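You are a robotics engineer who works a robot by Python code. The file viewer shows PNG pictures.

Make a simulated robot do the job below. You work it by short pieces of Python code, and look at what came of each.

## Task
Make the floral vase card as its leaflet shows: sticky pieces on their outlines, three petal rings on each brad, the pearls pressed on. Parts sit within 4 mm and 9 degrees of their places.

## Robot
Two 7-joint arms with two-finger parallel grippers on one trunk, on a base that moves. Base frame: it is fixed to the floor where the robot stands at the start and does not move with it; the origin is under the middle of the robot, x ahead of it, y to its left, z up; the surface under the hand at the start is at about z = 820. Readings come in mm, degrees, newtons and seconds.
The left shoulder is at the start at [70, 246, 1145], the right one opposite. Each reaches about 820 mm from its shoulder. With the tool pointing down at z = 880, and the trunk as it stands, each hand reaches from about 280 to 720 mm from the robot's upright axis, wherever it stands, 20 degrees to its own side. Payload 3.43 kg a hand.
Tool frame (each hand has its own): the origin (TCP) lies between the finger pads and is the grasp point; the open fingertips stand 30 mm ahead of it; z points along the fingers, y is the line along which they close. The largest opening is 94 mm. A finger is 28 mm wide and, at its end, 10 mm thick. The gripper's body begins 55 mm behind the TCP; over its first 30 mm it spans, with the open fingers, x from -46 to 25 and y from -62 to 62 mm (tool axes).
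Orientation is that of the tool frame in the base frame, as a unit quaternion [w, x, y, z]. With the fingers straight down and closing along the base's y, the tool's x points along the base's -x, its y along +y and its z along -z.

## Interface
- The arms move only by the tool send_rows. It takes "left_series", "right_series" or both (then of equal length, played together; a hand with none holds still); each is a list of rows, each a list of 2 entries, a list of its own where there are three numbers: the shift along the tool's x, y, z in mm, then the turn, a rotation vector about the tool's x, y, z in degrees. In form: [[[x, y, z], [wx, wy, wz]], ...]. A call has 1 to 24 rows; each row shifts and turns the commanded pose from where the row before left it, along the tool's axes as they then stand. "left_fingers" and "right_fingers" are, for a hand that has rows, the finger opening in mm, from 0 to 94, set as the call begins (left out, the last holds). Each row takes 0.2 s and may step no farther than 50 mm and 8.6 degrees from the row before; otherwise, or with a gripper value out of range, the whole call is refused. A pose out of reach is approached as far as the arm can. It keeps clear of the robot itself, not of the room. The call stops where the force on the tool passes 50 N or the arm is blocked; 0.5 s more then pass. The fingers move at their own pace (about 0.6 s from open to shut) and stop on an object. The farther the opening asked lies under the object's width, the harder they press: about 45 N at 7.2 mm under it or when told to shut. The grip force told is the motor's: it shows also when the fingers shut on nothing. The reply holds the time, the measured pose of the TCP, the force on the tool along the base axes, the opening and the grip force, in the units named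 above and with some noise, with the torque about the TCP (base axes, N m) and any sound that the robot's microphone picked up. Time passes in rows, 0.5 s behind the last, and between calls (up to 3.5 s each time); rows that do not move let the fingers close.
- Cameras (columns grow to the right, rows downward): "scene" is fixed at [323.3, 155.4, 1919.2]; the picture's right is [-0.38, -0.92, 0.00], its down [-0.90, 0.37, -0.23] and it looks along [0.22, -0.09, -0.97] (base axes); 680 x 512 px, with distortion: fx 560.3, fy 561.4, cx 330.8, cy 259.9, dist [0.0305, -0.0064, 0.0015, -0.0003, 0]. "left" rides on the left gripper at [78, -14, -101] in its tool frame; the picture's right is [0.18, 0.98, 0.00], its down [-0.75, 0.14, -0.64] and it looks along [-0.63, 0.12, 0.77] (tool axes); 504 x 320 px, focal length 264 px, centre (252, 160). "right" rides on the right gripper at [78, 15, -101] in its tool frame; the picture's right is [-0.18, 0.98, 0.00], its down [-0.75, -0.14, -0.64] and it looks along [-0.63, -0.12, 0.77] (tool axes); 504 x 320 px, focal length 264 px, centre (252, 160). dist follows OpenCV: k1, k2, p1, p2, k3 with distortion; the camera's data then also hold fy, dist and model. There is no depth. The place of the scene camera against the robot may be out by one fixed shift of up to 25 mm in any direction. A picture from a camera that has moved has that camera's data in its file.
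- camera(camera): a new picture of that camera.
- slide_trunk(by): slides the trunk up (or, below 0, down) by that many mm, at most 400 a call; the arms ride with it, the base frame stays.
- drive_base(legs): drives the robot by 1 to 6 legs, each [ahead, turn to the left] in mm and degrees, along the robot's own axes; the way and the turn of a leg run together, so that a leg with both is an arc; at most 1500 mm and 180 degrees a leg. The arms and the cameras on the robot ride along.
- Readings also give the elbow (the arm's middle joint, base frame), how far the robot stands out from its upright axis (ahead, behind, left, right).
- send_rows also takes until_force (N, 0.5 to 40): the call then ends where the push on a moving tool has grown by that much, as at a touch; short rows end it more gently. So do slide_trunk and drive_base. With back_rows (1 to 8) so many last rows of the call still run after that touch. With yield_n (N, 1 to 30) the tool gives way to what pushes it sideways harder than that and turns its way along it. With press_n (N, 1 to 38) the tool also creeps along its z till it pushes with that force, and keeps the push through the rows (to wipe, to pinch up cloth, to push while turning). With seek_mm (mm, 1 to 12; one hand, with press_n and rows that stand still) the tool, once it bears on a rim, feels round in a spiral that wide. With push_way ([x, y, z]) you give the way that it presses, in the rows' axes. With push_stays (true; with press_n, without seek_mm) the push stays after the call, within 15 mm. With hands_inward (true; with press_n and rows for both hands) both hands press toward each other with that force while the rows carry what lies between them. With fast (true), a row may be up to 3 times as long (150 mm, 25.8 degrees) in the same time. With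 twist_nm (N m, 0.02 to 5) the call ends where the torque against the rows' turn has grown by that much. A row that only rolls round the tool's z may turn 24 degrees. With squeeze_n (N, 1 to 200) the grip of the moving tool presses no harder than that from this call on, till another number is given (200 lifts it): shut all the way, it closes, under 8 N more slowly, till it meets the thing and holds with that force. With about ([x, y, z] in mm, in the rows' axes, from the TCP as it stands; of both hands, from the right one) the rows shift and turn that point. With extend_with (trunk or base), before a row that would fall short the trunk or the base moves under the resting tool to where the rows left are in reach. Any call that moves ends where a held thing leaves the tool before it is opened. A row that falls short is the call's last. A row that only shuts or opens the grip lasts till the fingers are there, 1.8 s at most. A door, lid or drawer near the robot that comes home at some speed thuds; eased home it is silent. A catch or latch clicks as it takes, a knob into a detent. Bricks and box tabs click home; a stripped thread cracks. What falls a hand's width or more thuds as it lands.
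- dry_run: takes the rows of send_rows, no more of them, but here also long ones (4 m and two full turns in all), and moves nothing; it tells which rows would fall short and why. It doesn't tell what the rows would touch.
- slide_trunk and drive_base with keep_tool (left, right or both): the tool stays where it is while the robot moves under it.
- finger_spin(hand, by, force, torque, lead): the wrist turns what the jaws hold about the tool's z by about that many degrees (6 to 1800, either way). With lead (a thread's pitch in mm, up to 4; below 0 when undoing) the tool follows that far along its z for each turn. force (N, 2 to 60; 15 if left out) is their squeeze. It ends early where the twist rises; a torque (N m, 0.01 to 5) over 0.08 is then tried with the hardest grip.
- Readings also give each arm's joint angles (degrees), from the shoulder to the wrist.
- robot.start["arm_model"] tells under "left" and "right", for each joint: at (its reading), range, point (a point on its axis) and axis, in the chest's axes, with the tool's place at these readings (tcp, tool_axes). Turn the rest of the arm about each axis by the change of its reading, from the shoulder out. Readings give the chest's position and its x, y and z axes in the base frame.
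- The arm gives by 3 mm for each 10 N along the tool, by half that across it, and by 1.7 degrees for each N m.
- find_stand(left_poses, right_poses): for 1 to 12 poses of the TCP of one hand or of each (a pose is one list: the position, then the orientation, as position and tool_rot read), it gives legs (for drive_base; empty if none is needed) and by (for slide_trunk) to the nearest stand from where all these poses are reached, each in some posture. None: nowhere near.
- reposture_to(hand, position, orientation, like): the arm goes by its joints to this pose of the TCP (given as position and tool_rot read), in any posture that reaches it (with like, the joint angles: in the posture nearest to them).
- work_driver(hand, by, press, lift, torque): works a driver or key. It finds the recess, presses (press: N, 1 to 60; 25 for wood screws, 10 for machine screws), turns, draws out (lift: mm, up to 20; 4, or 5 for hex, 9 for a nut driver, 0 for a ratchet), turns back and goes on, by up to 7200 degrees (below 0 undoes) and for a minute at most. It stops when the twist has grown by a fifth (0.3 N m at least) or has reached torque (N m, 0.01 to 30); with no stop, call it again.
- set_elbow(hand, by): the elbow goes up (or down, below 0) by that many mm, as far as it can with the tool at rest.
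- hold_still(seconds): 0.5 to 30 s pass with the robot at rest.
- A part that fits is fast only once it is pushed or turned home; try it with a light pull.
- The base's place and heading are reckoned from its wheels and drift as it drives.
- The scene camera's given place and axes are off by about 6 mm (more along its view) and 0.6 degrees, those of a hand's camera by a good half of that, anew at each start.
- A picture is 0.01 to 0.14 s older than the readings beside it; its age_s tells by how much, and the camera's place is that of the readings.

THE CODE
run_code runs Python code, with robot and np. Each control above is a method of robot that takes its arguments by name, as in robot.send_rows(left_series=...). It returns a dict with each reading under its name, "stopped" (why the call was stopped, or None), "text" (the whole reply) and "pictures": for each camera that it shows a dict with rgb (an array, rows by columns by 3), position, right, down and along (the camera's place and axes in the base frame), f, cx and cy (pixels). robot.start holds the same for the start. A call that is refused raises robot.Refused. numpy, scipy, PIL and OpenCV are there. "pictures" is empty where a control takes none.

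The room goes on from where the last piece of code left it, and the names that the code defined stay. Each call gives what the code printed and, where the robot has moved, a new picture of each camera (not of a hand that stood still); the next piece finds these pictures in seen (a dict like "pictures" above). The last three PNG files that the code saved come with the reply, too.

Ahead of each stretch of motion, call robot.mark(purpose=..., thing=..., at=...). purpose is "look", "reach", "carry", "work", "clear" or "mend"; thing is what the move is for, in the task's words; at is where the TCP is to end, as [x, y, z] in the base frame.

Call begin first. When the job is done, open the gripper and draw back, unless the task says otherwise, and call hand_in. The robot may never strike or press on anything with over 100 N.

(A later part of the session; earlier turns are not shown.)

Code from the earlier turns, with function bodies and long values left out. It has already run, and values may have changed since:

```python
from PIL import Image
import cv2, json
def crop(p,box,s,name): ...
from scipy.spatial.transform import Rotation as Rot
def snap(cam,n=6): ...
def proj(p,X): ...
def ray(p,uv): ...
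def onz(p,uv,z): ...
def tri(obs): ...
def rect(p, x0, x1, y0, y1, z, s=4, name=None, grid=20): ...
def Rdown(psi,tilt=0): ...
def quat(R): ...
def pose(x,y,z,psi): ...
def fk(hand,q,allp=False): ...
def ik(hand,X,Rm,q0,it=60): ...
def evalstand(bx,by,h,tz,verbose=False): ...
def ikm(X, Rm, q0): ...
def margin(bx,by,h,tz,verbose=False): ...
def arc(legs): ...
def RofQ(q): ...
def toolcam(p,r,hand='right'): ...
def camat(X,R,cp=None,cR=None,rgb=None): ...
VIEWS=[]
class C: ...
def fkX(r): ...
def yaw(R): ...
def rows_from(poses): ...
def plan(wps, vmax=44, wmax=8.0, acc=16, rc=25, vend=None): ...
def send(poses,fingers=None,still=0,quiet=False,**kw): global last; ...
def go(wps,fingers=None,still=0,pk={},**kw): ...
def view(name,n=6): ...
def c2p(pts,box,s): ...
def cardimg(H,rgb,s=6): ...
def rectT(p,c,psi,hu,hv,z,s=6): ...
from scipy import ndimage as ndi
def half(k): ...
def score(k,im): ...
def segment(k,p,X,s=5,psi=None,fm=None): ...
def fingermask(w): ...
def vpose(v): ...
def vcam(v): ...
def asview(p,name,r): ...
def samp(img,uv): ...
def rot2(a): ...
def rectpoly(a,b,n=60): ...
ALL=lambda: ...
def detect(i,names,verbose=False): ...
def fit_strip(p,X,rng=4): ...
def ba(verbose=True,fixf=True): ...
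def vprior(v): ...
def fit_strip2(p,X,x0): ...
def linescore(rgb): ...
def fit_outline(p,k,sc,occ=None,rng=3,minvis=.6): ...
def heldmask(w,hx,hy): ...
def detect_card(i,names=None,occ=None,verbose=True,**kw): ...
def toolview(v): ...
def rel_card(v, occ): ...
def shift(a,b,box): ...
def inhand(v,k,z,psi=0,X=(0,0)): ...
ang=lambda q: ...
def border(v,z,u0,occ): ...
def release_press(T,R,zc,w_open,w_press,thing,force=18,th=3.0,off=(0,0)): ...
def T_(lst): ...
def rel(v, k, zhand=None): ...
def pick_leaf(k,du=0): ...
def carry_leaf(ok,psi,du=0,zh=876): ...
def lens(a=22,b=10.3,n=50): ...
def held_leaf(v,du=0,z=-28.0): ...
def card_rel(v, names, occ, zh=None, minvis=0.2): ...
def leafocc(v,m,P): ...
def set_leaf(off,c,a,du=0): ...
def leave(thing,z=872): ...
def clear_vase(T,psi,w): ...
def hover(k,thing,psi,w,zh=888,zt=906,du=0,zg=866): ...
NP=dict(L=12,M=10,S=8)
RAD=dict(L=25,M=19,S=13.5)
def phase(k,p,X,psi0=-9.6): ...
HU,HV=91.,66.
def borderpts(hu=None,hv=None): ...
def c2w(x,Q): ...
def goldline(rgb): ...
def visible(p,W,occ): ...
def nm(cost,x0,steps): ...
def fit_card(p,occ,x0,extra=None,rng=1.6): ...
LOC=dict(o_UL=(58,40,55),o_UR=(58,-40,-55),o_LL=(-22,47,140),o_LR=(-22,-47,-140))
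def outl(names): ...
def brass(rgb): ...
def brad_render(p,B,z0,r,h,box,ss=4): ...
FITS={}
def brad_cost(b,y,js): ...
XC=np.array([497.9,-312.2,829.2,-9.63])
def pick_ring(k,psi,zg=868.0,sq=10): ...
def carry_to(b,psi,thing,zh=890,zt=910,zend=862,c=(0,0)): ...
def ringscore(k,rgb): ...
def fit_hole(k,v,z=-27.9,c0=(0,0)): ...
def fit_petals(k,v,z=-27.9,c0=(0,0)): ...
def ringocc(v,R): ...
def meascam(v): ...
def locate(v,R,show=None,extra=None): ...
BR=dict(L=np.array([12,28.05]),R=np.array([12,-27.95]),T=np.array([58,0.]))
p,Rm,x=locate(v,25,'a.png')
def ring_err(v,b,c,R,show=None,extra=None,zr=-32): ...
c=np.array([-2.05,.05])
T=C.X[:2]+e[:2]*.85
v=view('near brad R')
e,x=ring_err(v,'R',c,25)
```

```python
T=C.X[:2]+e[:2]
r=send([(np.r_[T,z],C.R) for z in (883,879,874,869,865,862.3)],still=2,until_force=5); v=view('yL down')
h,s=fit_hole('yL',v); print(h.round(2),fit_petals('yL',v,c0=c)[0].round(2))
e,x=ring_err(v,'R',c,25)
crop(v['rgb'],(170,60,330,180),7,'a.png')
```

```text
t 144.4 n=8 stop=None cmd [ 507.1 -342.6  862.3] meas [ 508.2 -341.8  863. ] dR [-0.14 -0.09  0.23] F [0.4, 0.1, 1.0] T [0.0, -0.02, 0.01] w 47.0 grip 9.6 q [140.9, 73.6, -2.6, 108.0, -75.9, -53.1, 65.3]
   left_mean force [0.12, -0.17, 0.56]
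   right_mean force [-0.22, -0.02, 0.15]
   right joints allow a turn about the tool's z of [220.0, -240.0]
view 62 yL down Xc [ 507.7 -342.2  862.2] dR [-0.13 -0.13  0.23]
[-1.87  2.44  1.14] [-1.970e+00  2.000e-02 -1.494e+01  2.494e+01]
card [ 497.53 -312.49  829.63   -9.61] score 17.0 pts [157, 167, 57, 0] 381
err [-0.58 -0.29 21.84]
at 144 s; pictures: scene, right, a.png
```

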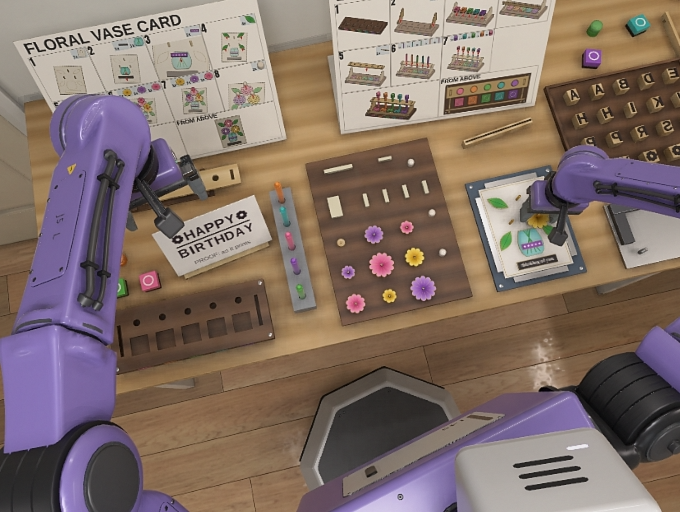

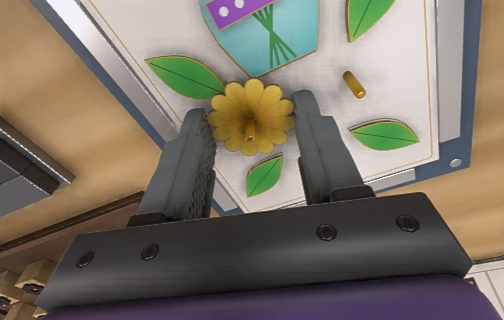

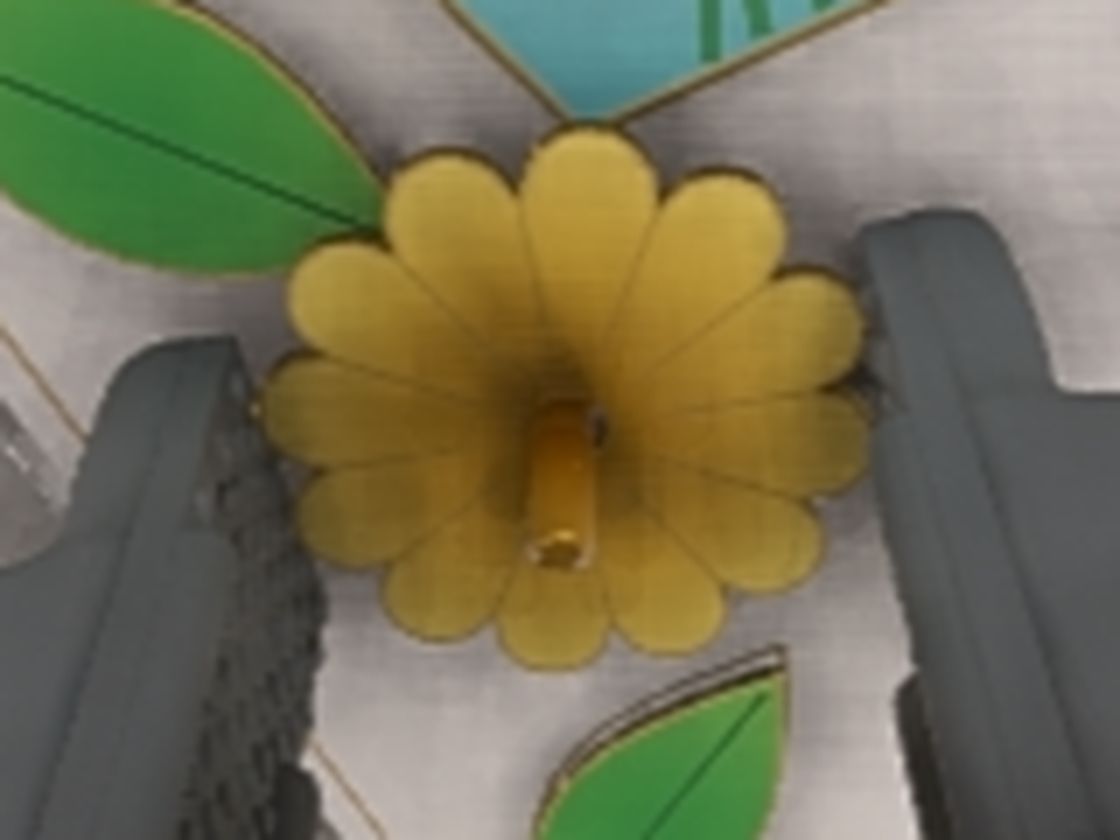

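```python
NAME=dict(y='yellow',p='purple',k='pink'); SZ=dict(L='large',M='middle',S='small')
def rname(k): return f"{SZ[k[1]]} {NAME[k[0]]} petal ring"
def let_go(thing,w):
    robot.mark(purpose='clear',thing=thing,at=[C.X[0],C.X[1],C.X[2]+8])
    z=C.X[2]; send([(np.r_[C.X[:2],zz],C.R) for zz in (z,z+2,z+8)],fingers=w,squeeze_n=200,quiet=True); return view('let go '+thing,3)
def thread(k,b,zend,extra=None):
    v=VIEWS[-1]; R=RAD[k[1]]
    h,s=fit_hole(k,VIEWS[-2]); pe,s2=fit_petals(k,VIEWS[-2],c0=h[:2]); pe2,s3=fit_petals(k,v,c0=h[:2]); print('in hand',h.round(2),pe.round(2),pe2.round(2))
    c=(h[:2]+pe[:2])/2; assert np.linalg.norm(pe2[:2]-c)<.7
    e,x=ring_err(v,b,c,R,'a.png',extra); assert np.linalg.norm(e[:2])<4
    T=C.X[:2]+e[:2]*.85
    send([(np.r_[T,z],C.R) for z in (888.5,886.5)],still=1,quiet=True); v=view('near brad '+b)
    e,x=ring_err(v,b,c,R,None,extra); assert np.linalg.norm(e[:2])<1.3
    T=C.X[:2]+e[:2]*.8
    zs=[883,879]+list(np.linspace(879,zend,int(np.ceil((879-zend)/4.6))+1)[1:])
    r=send([(np.r_[T,z],C.R) for z in zs],still=2,until_force=5); v=view(k+' down')
    print(fit_petals(k,v,c0=c)[0].round(2)); ring_err(v,b,c,R,None,extra)
    crop(v['rgb'],(130,30,370,190),6,'b.png'); return r
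vl=let_go(rname('yL'),53)
v=hover('pL',rname('pL'),-7.6,61,zh=890,zt=906,zg=868)
pick_ring('pL',-7.6)
v=carry_to('L',-9.6+45,rname('pL'))
crop(vl['rgb'],(130,30,370,190),5,'c.png')
h,s=fit_hole('pL',VIEWS[-2]); print(h,fit_petals('pL',VIEWS[-2],c0=h[:2]))
e,x=ring_err(v,'L',h[:2],25,'a.png')
```

```text
view 63 let go large yellow petal ring Xc [ 506.7 -342.1  869.4] dR [ 0.05 -0.17  0.16]
t 148.4 n=11 stop=None cmd [457.8 -66.4 890. ] meas [456.5 -66.4 890. ] dR [ 0.11 -0.01  0.15] F [-0.3, -0.1, 1.0] T [0.01, -0.01, 0.02] w 61.2 grip 0.1 q [118.2, 32.5, 27.7, 129.4, -87.7, -46.5, 110.8]
   right joints allow a turn about the tool's z of [60.0, -280.0]
view 64 over pL Xc [456.8 -66.4 891.4] dR [0.09 0.05 0.03]
rel [  1.33  -0.4  -49.89] (np.float64(49.0), np.float64(49.0))
view 65 at pL Xc [459.  -66.8 868.7] dR [0.2  0.08 0.01]
t 151.0 n=1 stop=None cmd [459. -67. 868.] meas [458.2 -67.2 868.9] dR [ 0.11 -0.01  0.15] F [0.6, 0.2, 0.7] T [-0.01, 0.0, 0.02] w 46.1 grip 11.6 q [114.1, 31.6, 27.8, 126.8, -91.3, -45.4, 112.3]
   left_mean force [0.31, -0.12, 0.15]
   right_mean force [0.04, -0.08, 0.03]
   right joints allow a turn about the tool's z of [60.0, -280.0]
view 66 pL held Xc [458.4 -66.7 868.7] dR [0.19 0.11 0.  ]
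t 153.6 n=12 stop=None cmd [ 514.4 -286.6  890. ] meas [ 514.7 -286.4  889.2] dR [ 0.03 -0.11  0.13] F [-0.2, 0.3, 0.1] T [0.0, 0.01, -0.05] w 46.0 grip 11.4 q [139.1, 69.7, 4.0, 114.9, -76.1, -56.9, 16.6]
   left_mean force [-0.12, 0.15, 0.08]
   right_mean force [0.32, -0.12, -0.5]
   right joints allow a turn about the tool's z of [270.0, -190.0]
view 67 over brad L Xc [ 514.  -286.3  890.6] dR [ 0.05 -0.1   0.  ]
[-1.38257024  0.01819335  2.54650275] (array([-1.19192546e+00,  1.31143958e-03, -1.49059954e+01,  2.42871780e+01]), np.float64(30.938186689040013))
card [ 497.58 -312.66  829.45   -9.67] score 15.5 pts [168, 130, 102, 0] 400
err [ 0.78  0.29 -6.04]
at 154 s; pictures: scene, right, c.png, a.png
```

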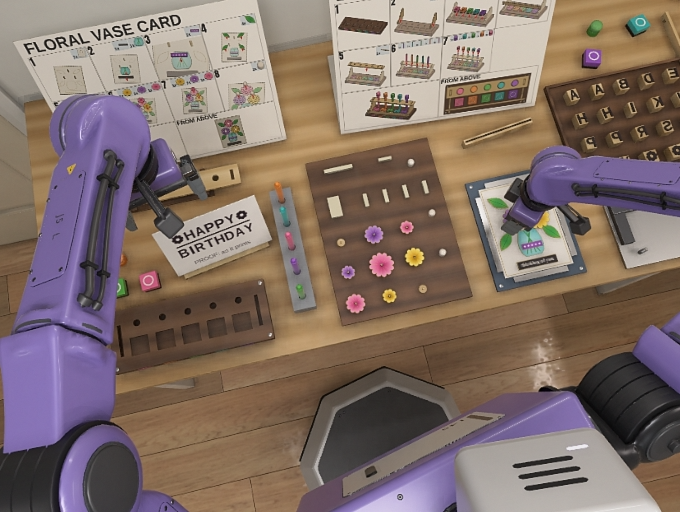

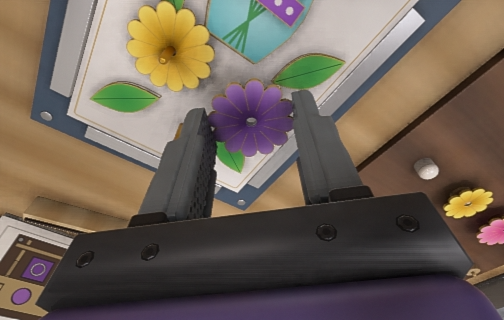

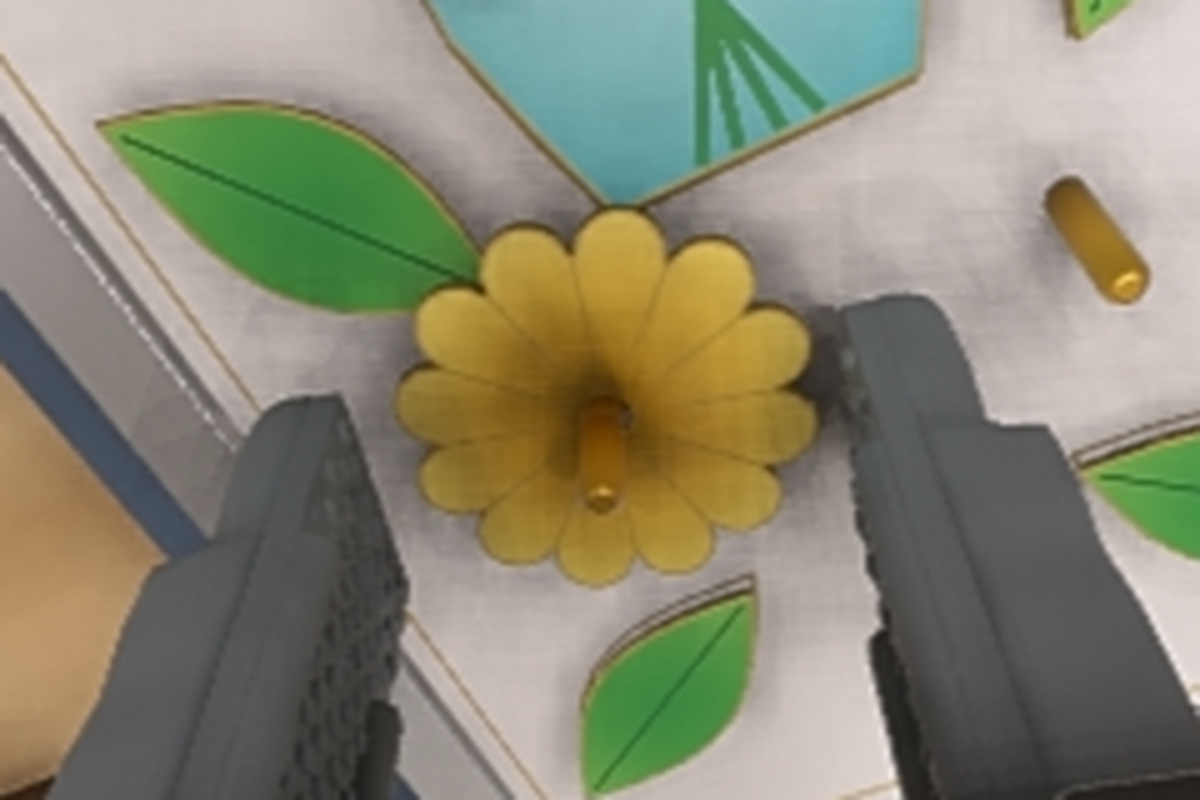

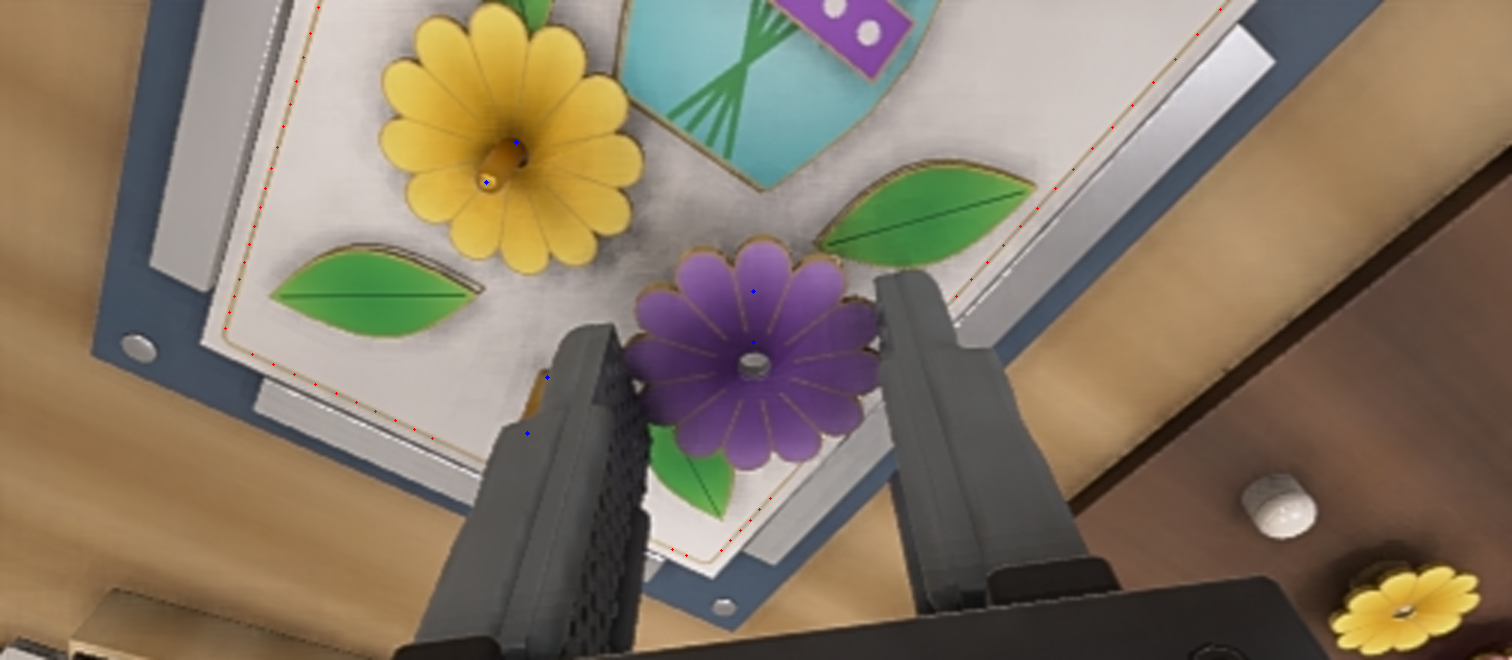

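```python
def thread(k,b,zend,extra=None):
    v=VIEWS[-1]; R=RAD[k[1]]
    h,s=fit_hole(k,VIEWS[-2]); pe,s2=fit_petals(k,VIEWS[-2],c0=h[:2]); pe2,s3=fit_petals(k,v,c0=h[:2]); print('in hand',h.round(2),pe.round(2),pe2.round(2))
    c=(h[:2]+pe[:2])/2; assert np.linalg.norm(pe2[:2]-c)<.7
    e,x=ring_err(v,b,c,R,'a.png',extra); assert np.linalg.norm(e[:2])<4
    zs=[887.5]
    if np.linalg.norm(e[:2])>1.0:
        T=C.X[:2]+e[:2]*.8
        send([(np.r_[T,z],C.R) for z in (888.5,886.5)],still=1,quiet=True); v=view('near brad '+b)
        e,x=ring_err(v,b,c,R,None,extra); assert np.linalg.norm(e[:2])<1.3; zs=[]
    T=C.X[:2]+e[:2]*.7
    zs+=[883.5,879.5]+list(np.linspace(879.5,zend,int(np.ceil((879.5-zend)/4.6))+1)[1:])
    r=send([(np.r_[T,z],C.R) for z in zs],still=2,until_force=5); v=view(k+' down')
    print(fit_petals(k,v,c0=c)[0].round(2)); ring_err(v,b,c,R,None,extra)
    crop(v['rgb'],(130,30,370,190),5,'b.png'); return r
r=thread('pL','L',864.9)
```

```text
in hand [-1.38  0.02  2.55] [ -1.19   0.   -14.91  24.29] [ -1.11  -0.07 -14.97  24.33]
card [ 497.58 -312.66  829.45   -9.67] score 15.5 pts [168, 130, 102, 0] 400
err [ 0.7   0.24 -6.04]
t 155.6 n=9 stop=None cmd [ 514.9 -286.4  864.9] meas [ 515.7 -285.7  865. ] dR [ 0.03 -0.11  0.13] F [0.8, 0.5, 1.0] T [-0.03, -0.01, -0.04] w 46.0 grip 11.8 q [130.0, 67.0, 8.4, 112.3, -78.4, -51.4, 16.5]
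   left_mean force [-0.17, 0.4, 0.01]
   right_mean force [0.37, 0.24, -0.14]
   right joints allow a turn about the tool's z of [280.0, -190.0]
view 68 pL down Xc [ 515.4 -286.7  864.2] dR [ 0.03 -0.07 -0.03]
[-1.160e+00  1.000e-02 -1.486e+01  2.431e+01]
card [ 496.92 -313.01  829.5    -9.64] score 17.0 pts [206, 137, 99, 0] 442
err [-0.46 -0.26 19.1 ]
at 156 s; pictures: scene, right, a.png, b.png
```

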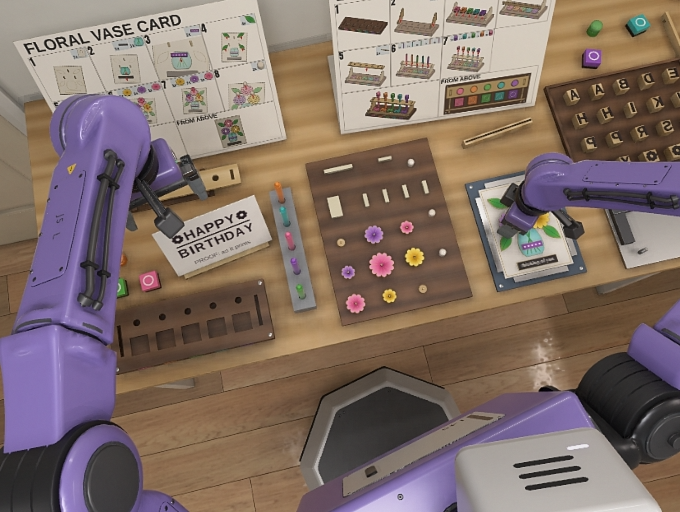

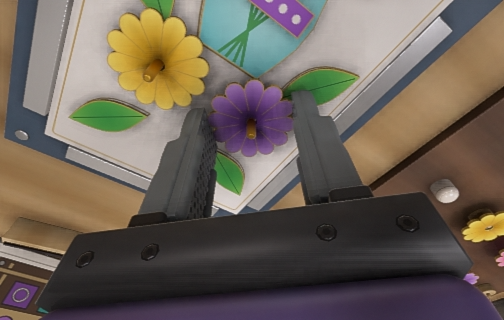

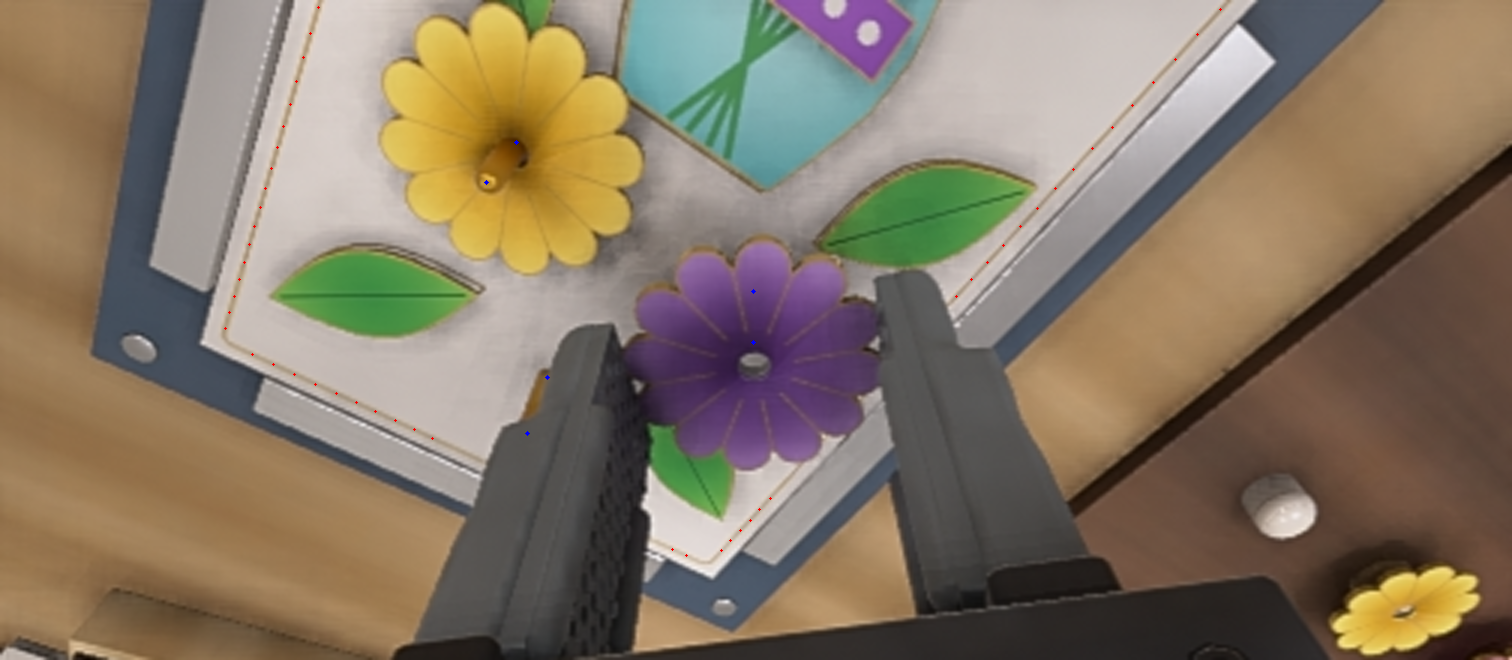

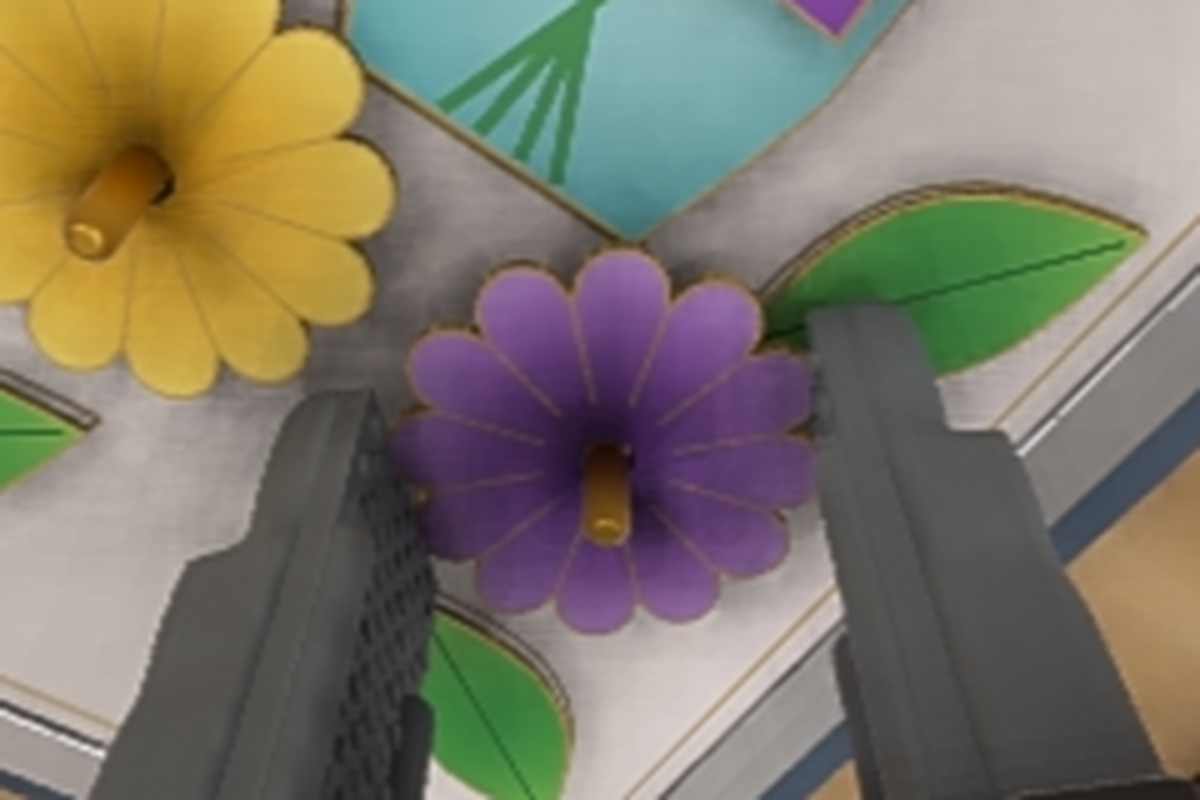

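```python
vl=let_go(rname('pL'),53)
v=hover('kL',rname('kL'),5.2,61,zh=890,zt=906,zg=868)
pick_ring('kL',5.2)
v=carry_to('T',5.4,rname('kL'),c=(-1,0))
crop(vl['rgb'],(130,30,370,190),5,'c.png')
h,s=fit_hole('kL',VIEWS[-2]); print(h,fit_petals('kL',VIEWS[-2],c0=h[:2]))
e,x=ring_err(v,'T',h[:2],25,'a.png')
```

```text
view 69 let go large purple petal ring Xc [ 515.5 -286.1  872.4] dR [ 0.   -0.13  0.17]
t 159.3 n=11 stop=None cmd [532.3 -10.  890. ] meas [532.8 -10.2 889.8] dR [0.22 0.24 0.07] F [-0.1, 1.0, -0.5] T [0.0, 0.0, 0.01] w 61.2 grip 0.1 q [114.2, 20.4, 34.5, 111.4, -67.4, -46.5, 84.5]
   right joints allow a turn about the tool's z of [160.0, -260.0]
view 70 over kL Xc [532.2 -11.  890.6] dR [ 0.16  0.26 -0.09]
rel [  0.29  -0.08 -49.89] (np.float64(50.2), np.float64(50.0))
view 71 at kL Xc [533.4 -10.1 868.1] dR [0.13 0.21 0.07]
t 162.0 n=1 stop=None cmd [532.6 -10.1 868. ] meas [531.9  -9.8 868. ] dR [ 0.12 -0.11  0.19] F [-0.4, -0.4, 1.1] T [0.02, 0.03, 0.02] w 46.0 grip 11.0 q [110.7, 19.1, 33.9, 109.2, -71.1, -44.7, 86.0]
   left_mean force [0.01, 0.1, -0.1]
   right_mean force [0.15, 0.07, 0.51]
   right joints allow a turn about the tool's z of [160.0, -260.0]
view 72 kL held Xc [533.1  -9.8 869.4] dR [ 0.02 -0.13  0.08]
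t 164.7 n=13 stop=None cmd [ 556.1 -321.8  890. ] meas [ 555.9 -321.4  890.7] dR [ 0.12 -0.11  0.1 ] F [-0.9, 0.9, 0.2] T [0.0, 0.01, 0.0] w 46.0 grip 11.0 q [131.5, 66.6, 11.0, 103.4, -66.3, -56.4, 35.4]
   left_mean force [0.09, 0.41, -0.15]
   right_mean force [0.59, -0.11, -1.08]
   right joints allow a turn about the tool's z of [230.0, -210.0]
view 73 over brad T Xc [ 555.6 -321.9  890.5] dR [ 0.07 -0.09 -0.01]
[-0.1526023   0.06255703  2.86231595] (array([ 9.48753731e-02, -9.78458461e-03,  1.42437385e+01,  2.42974152e+01]), np.float64(26.89808790716193))
card [ 496.13 -312.51  828.99   -9.53] score 15.5 pts [104, 131, 0, 0] 235
err [-2.65 -0.41 -6.51]
at 165 s; pictures: scene, right, c.png, a.png
```

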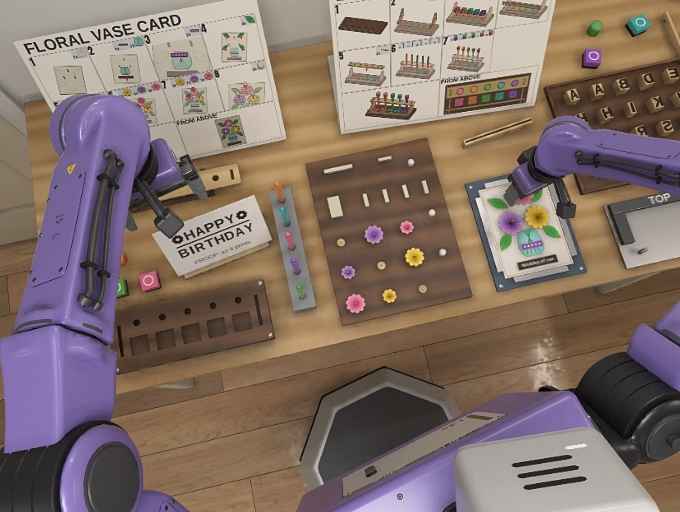

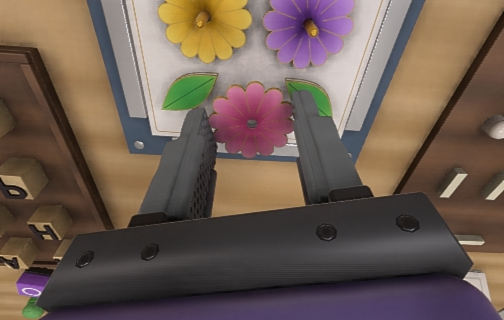

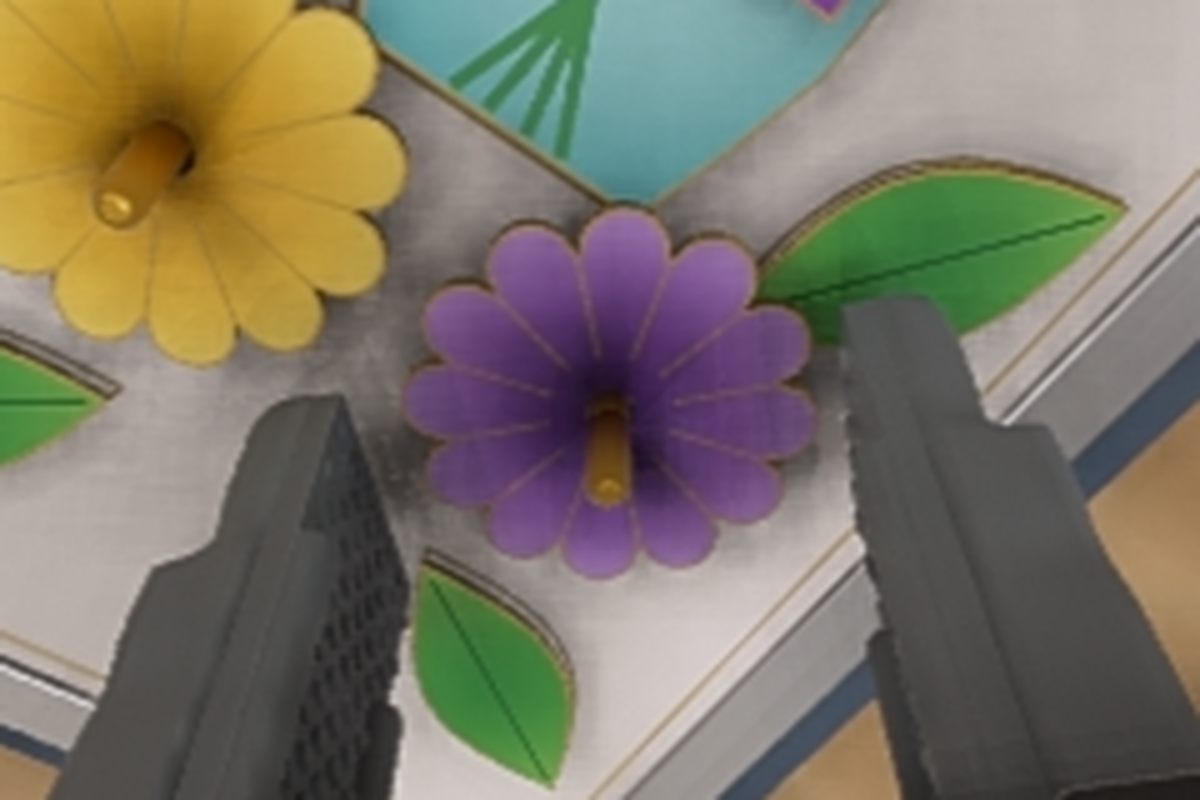

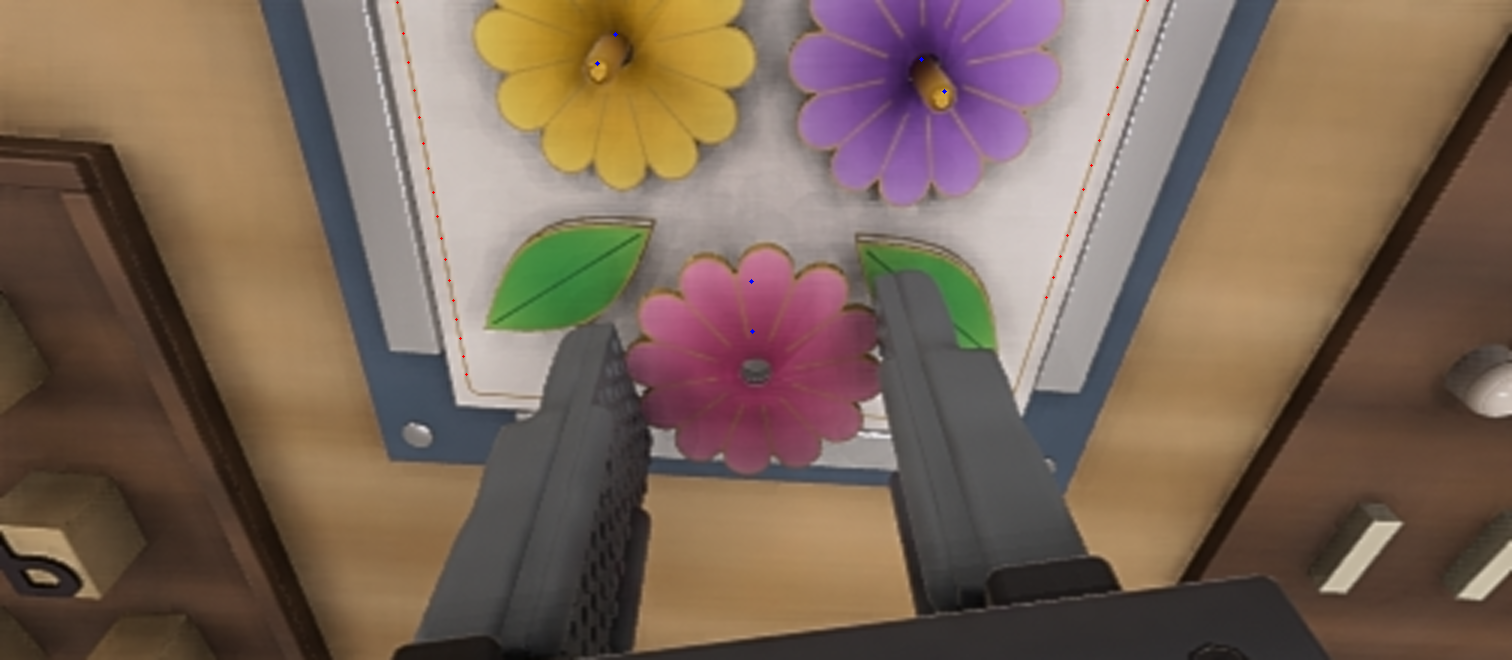

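```python
for j in (60,61,62,67,68):
    p,Rm,x=locate(VIEWS[j],25); FITS[j]=(p,x)
def veinpts(y,z=3.0,L=17): 
    t=np.linspace(-L,L,60); return np.c_[np.c_[t,0*t]@rot2(y[2]).T+y[:2],np.full(60,z)]
VE={}
for k in LOC:
    data=[]
    for j in (60,61,62,67,68):
        p,x=FITS[j]; occ=ndi.binary_dilation(ringocc(VIEWS[j],25),iterations=3); Q=veinpts(np.array(LOC[k],float)); ok=visible(p,c2w(x,Q),occ)
        ok&=np.min([np.linalg.norm(Q[:,:2]-BR[b],axis=1) for b in BR],0)>29
        if ok.sum()>15: data.append((p,x,ok,goldline(p['rgb'])))
    def yy(w): a=LOC[k][2]; return np.r_[np.array(LOC[k][:2])+rot2(a)@[0,w[0]],a+w[1]]
    cost=lambda w:-np.mean([samp(sc,proj(p,c2w(x,veinpts(yy(w),w[2])[ok]))).mean() for p,x,ok,sc in data])+.3*(w[2]-3)**2
    best=min((cost(np.array([a,b,3])),a,b) for a in np.arange(-2,2.1,.3) for b in np.arange(-3,3.1,1))
    o=nm(cost,np.array([best[1],best[2],3.]),[.2,.3,.3]); print(k,len(data),'side offset, turn, height',o.x.round(2),round(-o.fun,1))
    Q=veinpts(yy(o.x),o.x[2]); VE[k]=Q[np.min([np.linalg.norm(Q[:,:2]-BR[b],axis=1) for b in BR],0)>29]
EX=np.concatenate([VE[k] for k in VE]*2)
e,x=ring_err(v,'T',h[:2],25,'a.png',EX)
```

```text
card [ 498.49 -312.15  829.52   -9.66] score 14.6 pts [152, 168, 110, 0] 430
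card [ 498.07 -312.19  829.82   -9.58] score 14.9 pts [150, 170, 111, 0] 431
card [ 497.53 -312.49  829.63   -9.61] score 17.0 pts [157, 167, 57, 0] 381
card [ 497.58 -312.66  829.45   -9.67] score 15.5 pts [168, 130, 102, 0] 400
card [ 496.92 -313.01  829.5    -9.64] score 17.0 pts [206, 137, 99, 0] 442
o_UL 4 side offset, turn, height [-0.48 -0.1   2.88] 15.5
o_UR 5 side offset, turn, height [-0.26  0.    3.31] 15.7
o_LL 2 side offset, turn, height [0.13 0.32 3.07] 17.4
o_LR 3 side offset, turn, height [-1.21 -0.    2.95] 18.0
card [ 497.43 -312.72  828.99   -9.54] score 16.3 pts [104, 131, 0, 0] 349
err [-1.35 -0.63 -6.51]
at 165 s; pictures: a.png
```

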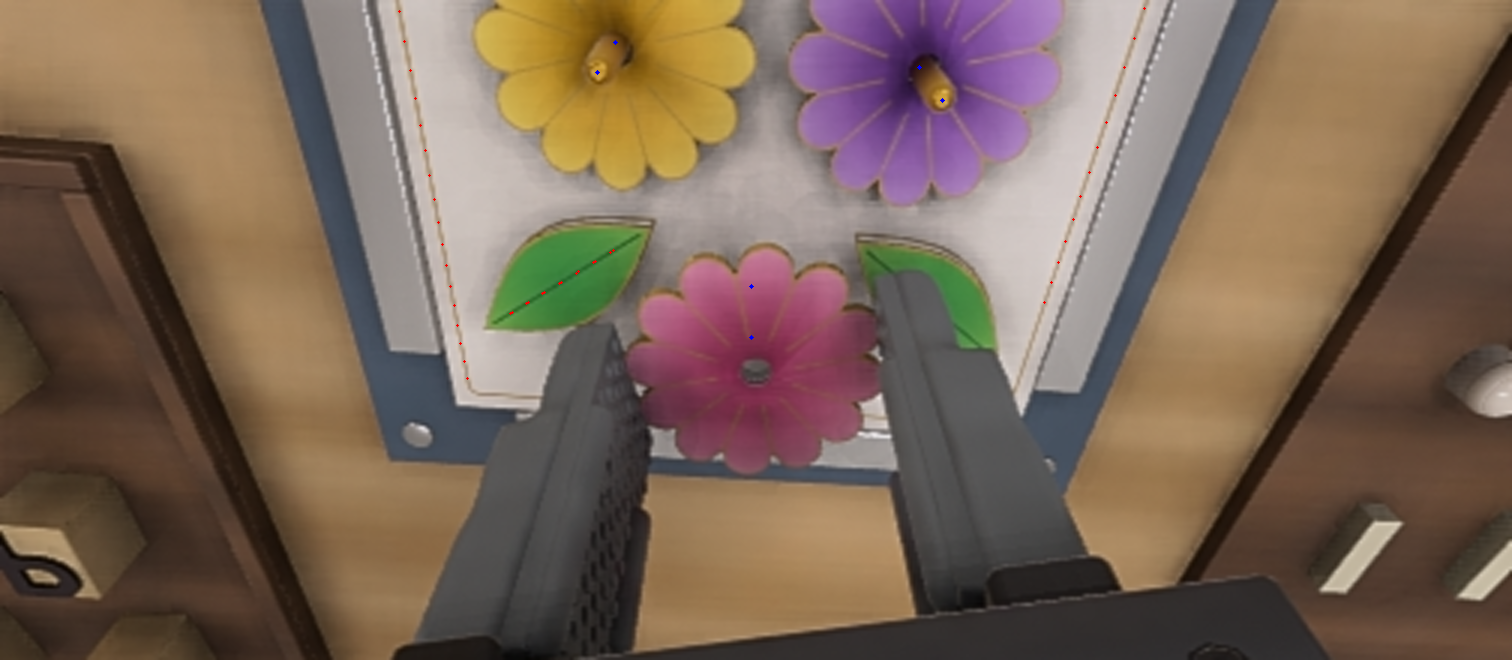

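```python
XC=np.array([497.5,-312.6,829.4,-9.62])
r=thread('kL','T',864.9,EX)
```

```text
in hand [-0.15  0.06  2.86] [ 9.000e-02 -1.000e-02  1.424e+01  2.430e+01] [ 1.200e-01 -2.000e-02  1.422e+01  2.430e+01]
card [ 497.41 -312.73  829.     -9.53] score 16.3 pts [104, 131, 0, 0] 349
err [-1.49 -0.6  -6.5 ]
view 74 near brad T Xc [ 554.3 -322.2  886.5] dR [ 0.07 -0.09 -0.13]
card [ 497.46 -312.36  829.48   -9.6 ] score 16.6 pts [106, 134, 0, 0] 354
err [-0.27  0.18 -2.52]
t 167.4 n=8 stop=None cmd [ 554.7 -322.2  864.9] meas [ 555.5 -321.5  866.7] dR [ 0.12 -0.11 -0.01] F [0.9, -0.5, 0.0] T [0.01, 0.01, 0.02] w 46.0 grip 10.9 q [124.8, 64.4, 13.1, 101.1, -67.4, -51.2, 34.2]
   left_mean force [0.03, 0.41, 0.18]
   right_mean force [0.01, -0.19, -0.38]
   right joints allow a turn about the tool's z of [230.0, -210.0]
view 75 kL down Xc [ 554.3 -322.3  865.1] dR [ 0.03 -0.21 -0.04]
[ 0.07 -0.03 14.21 24.3 ]
card [ 497.13 -312.23  829.07   -9.54] score 17.6 pts [112, 140, 38, 0] 346
err [-0.43  0.25 18.67]
at 167 s; pictures: scene, right, a.png, b.png
```

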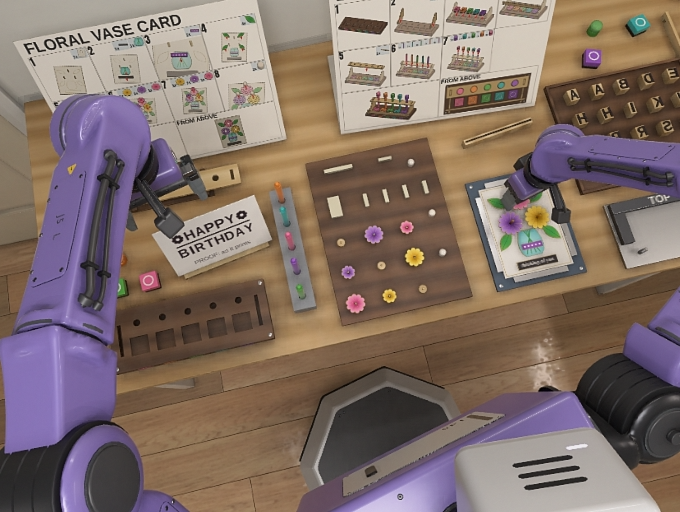

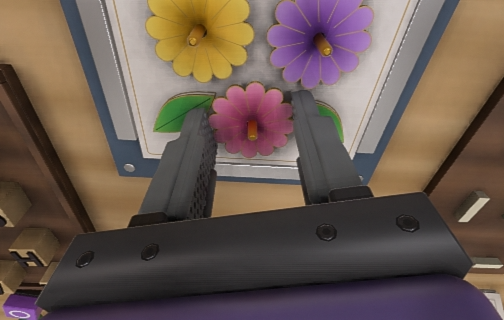

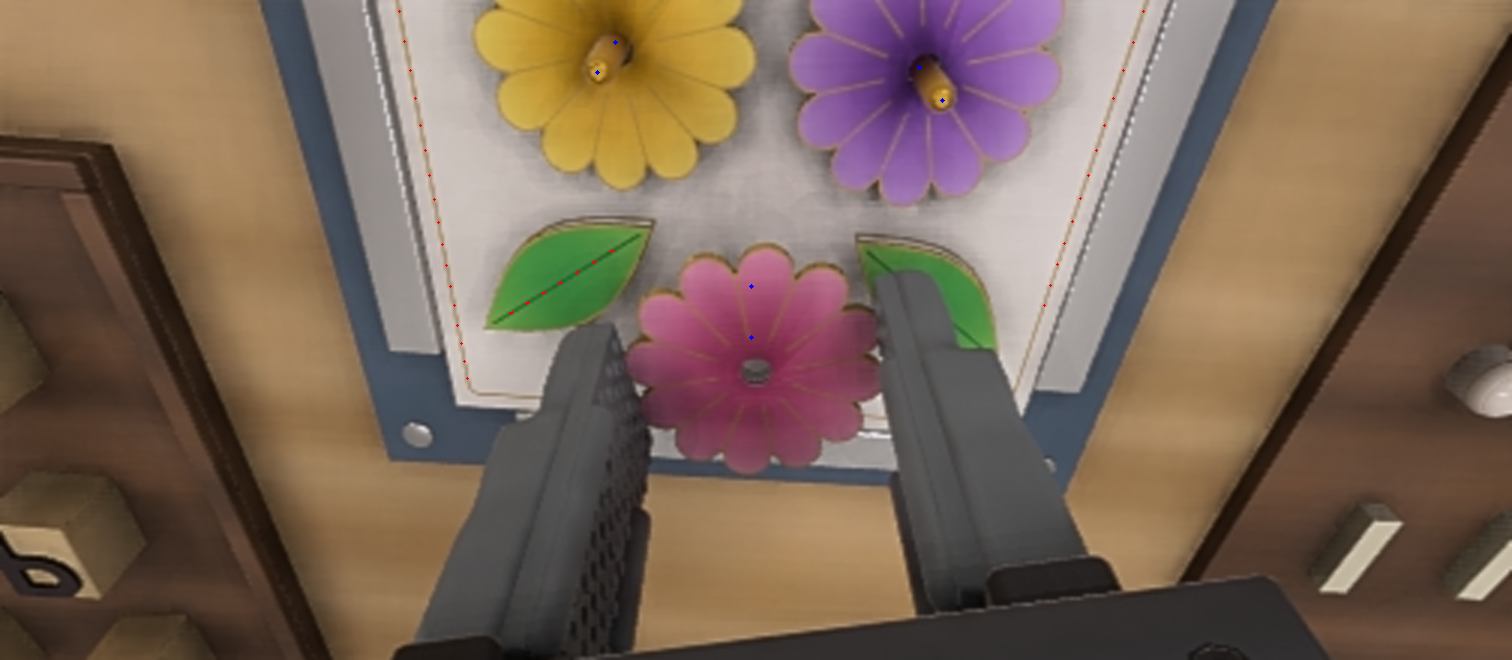

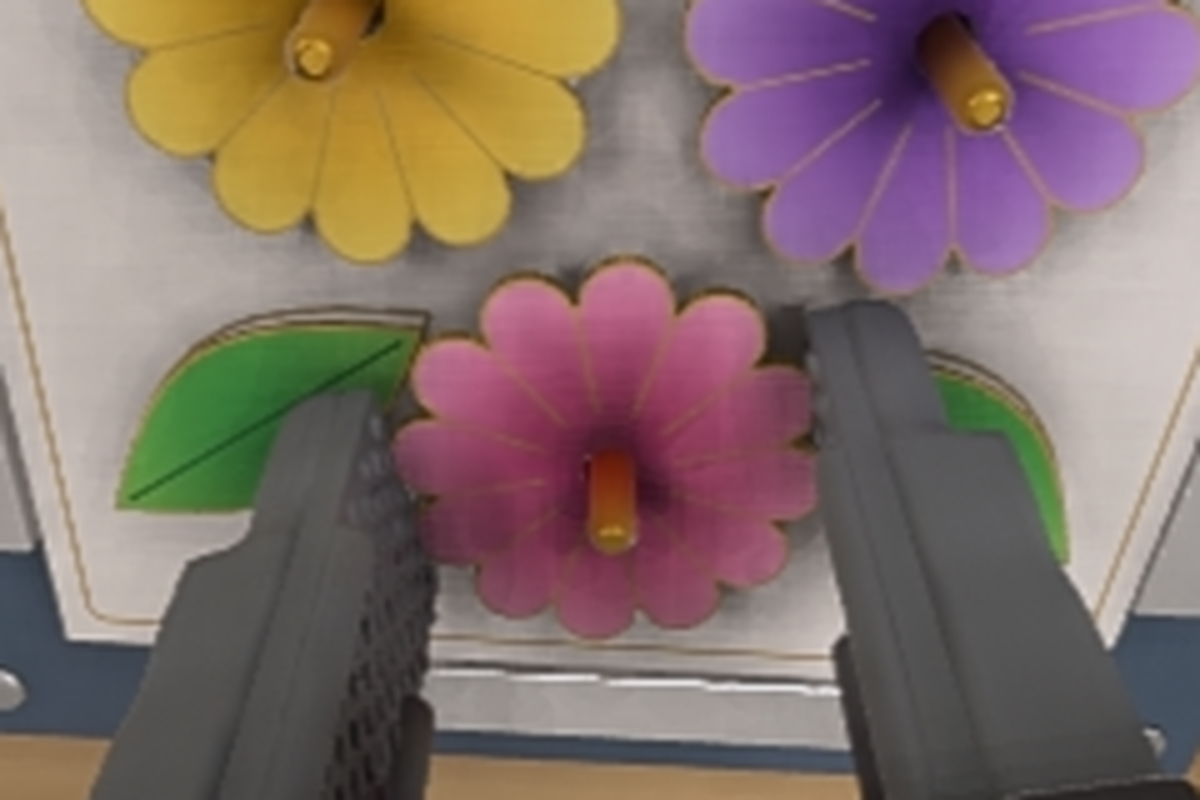

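```python
def seated(k,b,js,z0,Rfix=None,ph=0):
    # ring k on brad b, in the card's axes, from several views: u, v, top height, phase, radius
    n=NP[k[1]]; R=RAD[k[1]]; rho=R*np.sin(np.pi/n)/(1+np.sin(np.pi/n)); be=np.radians(np.linspace(-50,50,9)); data=[]
    def pts_(y,d):
        a=np.radians(y[3])+2*np.pi*np.arange(n)/n; A,B=np.meshgrid(a,be)
        q=np.c_[((y[4]-rho)*np.cos(A)+(rho+d)*np.cos(A+B)).ravel(),((y[4]-rho)*np.sin(A)+(rho+d)*np.sin(A+B)).ravel()]+y[:2]
        return np.c_[q,np.full(len(q),y[2])]
    y0=np.r_[BR[b],z0,ph,R-(0 if k[0]=='y' else .7)]
    for j,Rh in js:
        v=VIEWS[j]; p,Rm=meascam(v); occ=ringocc(v,Rh) if Rh else fingermask(v['w']); x,s,Q=fit_card(p,occ,XC,EX,rng=2.)
        ok=visible(p,c2w(x,pts_(y0,0)),occ); f=ringscore(k,v['rgb'])/(v['rgb'].astype(float).max(2)+10)*100
        data.append((p,x,ok,ndi.spline_filter(ndi.gaussian_filter(f,.5))))
    cost=lambda y:np.mean(np.concatenate([samp(sc,proj(p,c2w(x,pts_(y,.5)[ok])))-samp(sc,proj(p,c2w(x,pts_(y,-.5)[ok]))) for p,x,ok,sc in data]))
    o=nm(cost,y0,[.3,.3,.4,1,.2]); print(k,b,o.x.round(2),round(-o.fun,1)); return o.x
vl=let_go(rname('kL'),53)
seated('yL','R',[(63,0),(69,0),(73,25),(76,0)],5); seated('pL','L',[(69,0),(73,25),(76,0)],5); seated('kL','T',[(76,0)],5)
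v=hover('yM',rname('yM'),-13.4,49,zh=890,zt=906,zg=868)
pick_ring('yM',-13.4)
v=carry_to('R',-12.6,rname('yM'),c=(-.5,0),zend=867)
h,s=fit_hole('yM',VIEWS[-2]); print(h,fit_petals('yM',VIEWS[-2],c0=h[:2]))
e,x=ring_err(v,'R',h[:2],19,'a.png',EX)
```

```text
view 76 let go large pink petal ring Xc [ 554.1 -323.2  872.7] dR [ 0.02 -0.2  -0.09]
yL R [ 12.09 -27.2    4.68   0.39  25.19] 24.0
pL L [11.44 28.05  5.66  0.16 24.07] 24.1
kL T [35.96 -1.82 42.75 -0.36 17.83] 18.1
t 171.1 n=10 stop=None cmd [521.8 -77.  890. ] meas [519.9 -76.7 890.8] dR [-0.04 -0.34  0.07] F [0.1, -0.2, -0.3] T [-0.02, 0.0, -0.01] w 49.1 grip 0.1 q [118.7, 29.6, 26.6, 118.1, -74.6, -43.4, 99.8]
   right joints allow a turn about the tool's z of [180.0, -270.0]
view 77 over yM Xc [519.2 -77.3 890.5] dR [-0.02 -0.26  0.12]
rel [  1.53  -0.05 -49.97] (np.float64(38.0), np.float64(37.4))
view 78 at yM Xc [521.8 -78.6 868.8] dR [-0.04 -0.34  0.09]
t 173.6 n=1 stop=None cmd [523.3 -77.4 868. ] meas [522.1 -76.9 868.1] dR [0.   0.   0.07] F [0.1, 0.4, 0.7] T [0.01, 0.02, 0.01] w 34.6 grip 12.8 q [114.8, 28.9, 26.8, 115.1, -76.6, -41.9, 99.6]
   left_mean force [-0.22, 0.22, 0.07]
   right_mean force [-0.04, 0.01, -0.11]
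   right joints allow a turn about the tool's z of [190.0, -270.0]
view 79 yM held Xc [524.3 -78.6 868. ] dR [ 0.05 -0.03  0.06]
t 176.1 n=12 stop=None cmd [ 505.1 -342.3  890. ] meas [ 505.5 -342.9  889.9] dR [ 0.14  0.22 -0.03] F [0.5, 0.6, -0.9] T [-0.04, 0.02, -0.01] w 34.8 grip 13.2 q [152.4, 70.0, -12.5, 111.2, -71.4, -53.4, 52.2]
   left_mean force [0.02, -0.07, -0.24]
   right_mean force [0.5, -0.23, -0.62]
   right joints allow a turn about the tool's z of [230.0, -220.0]
view 80 over brad R Xc [ 504.9 -342.7  889.5] dR [ 0.06  0.12 -0.18]
[-1.58339805 -0.03722932  2.87554844] (array([-1.4059972 , -0.04049947,  0.29461245, 18.95338825]), np.float64(26.645777913079023))
card [ 497.69 -312.37  830.01   -9.56] score 15.0 pts [181, 102, 107, 0] 698
err [ 1.37 -0.02 -5.49]
at 176 s; pictures: scene, right, a.png
```

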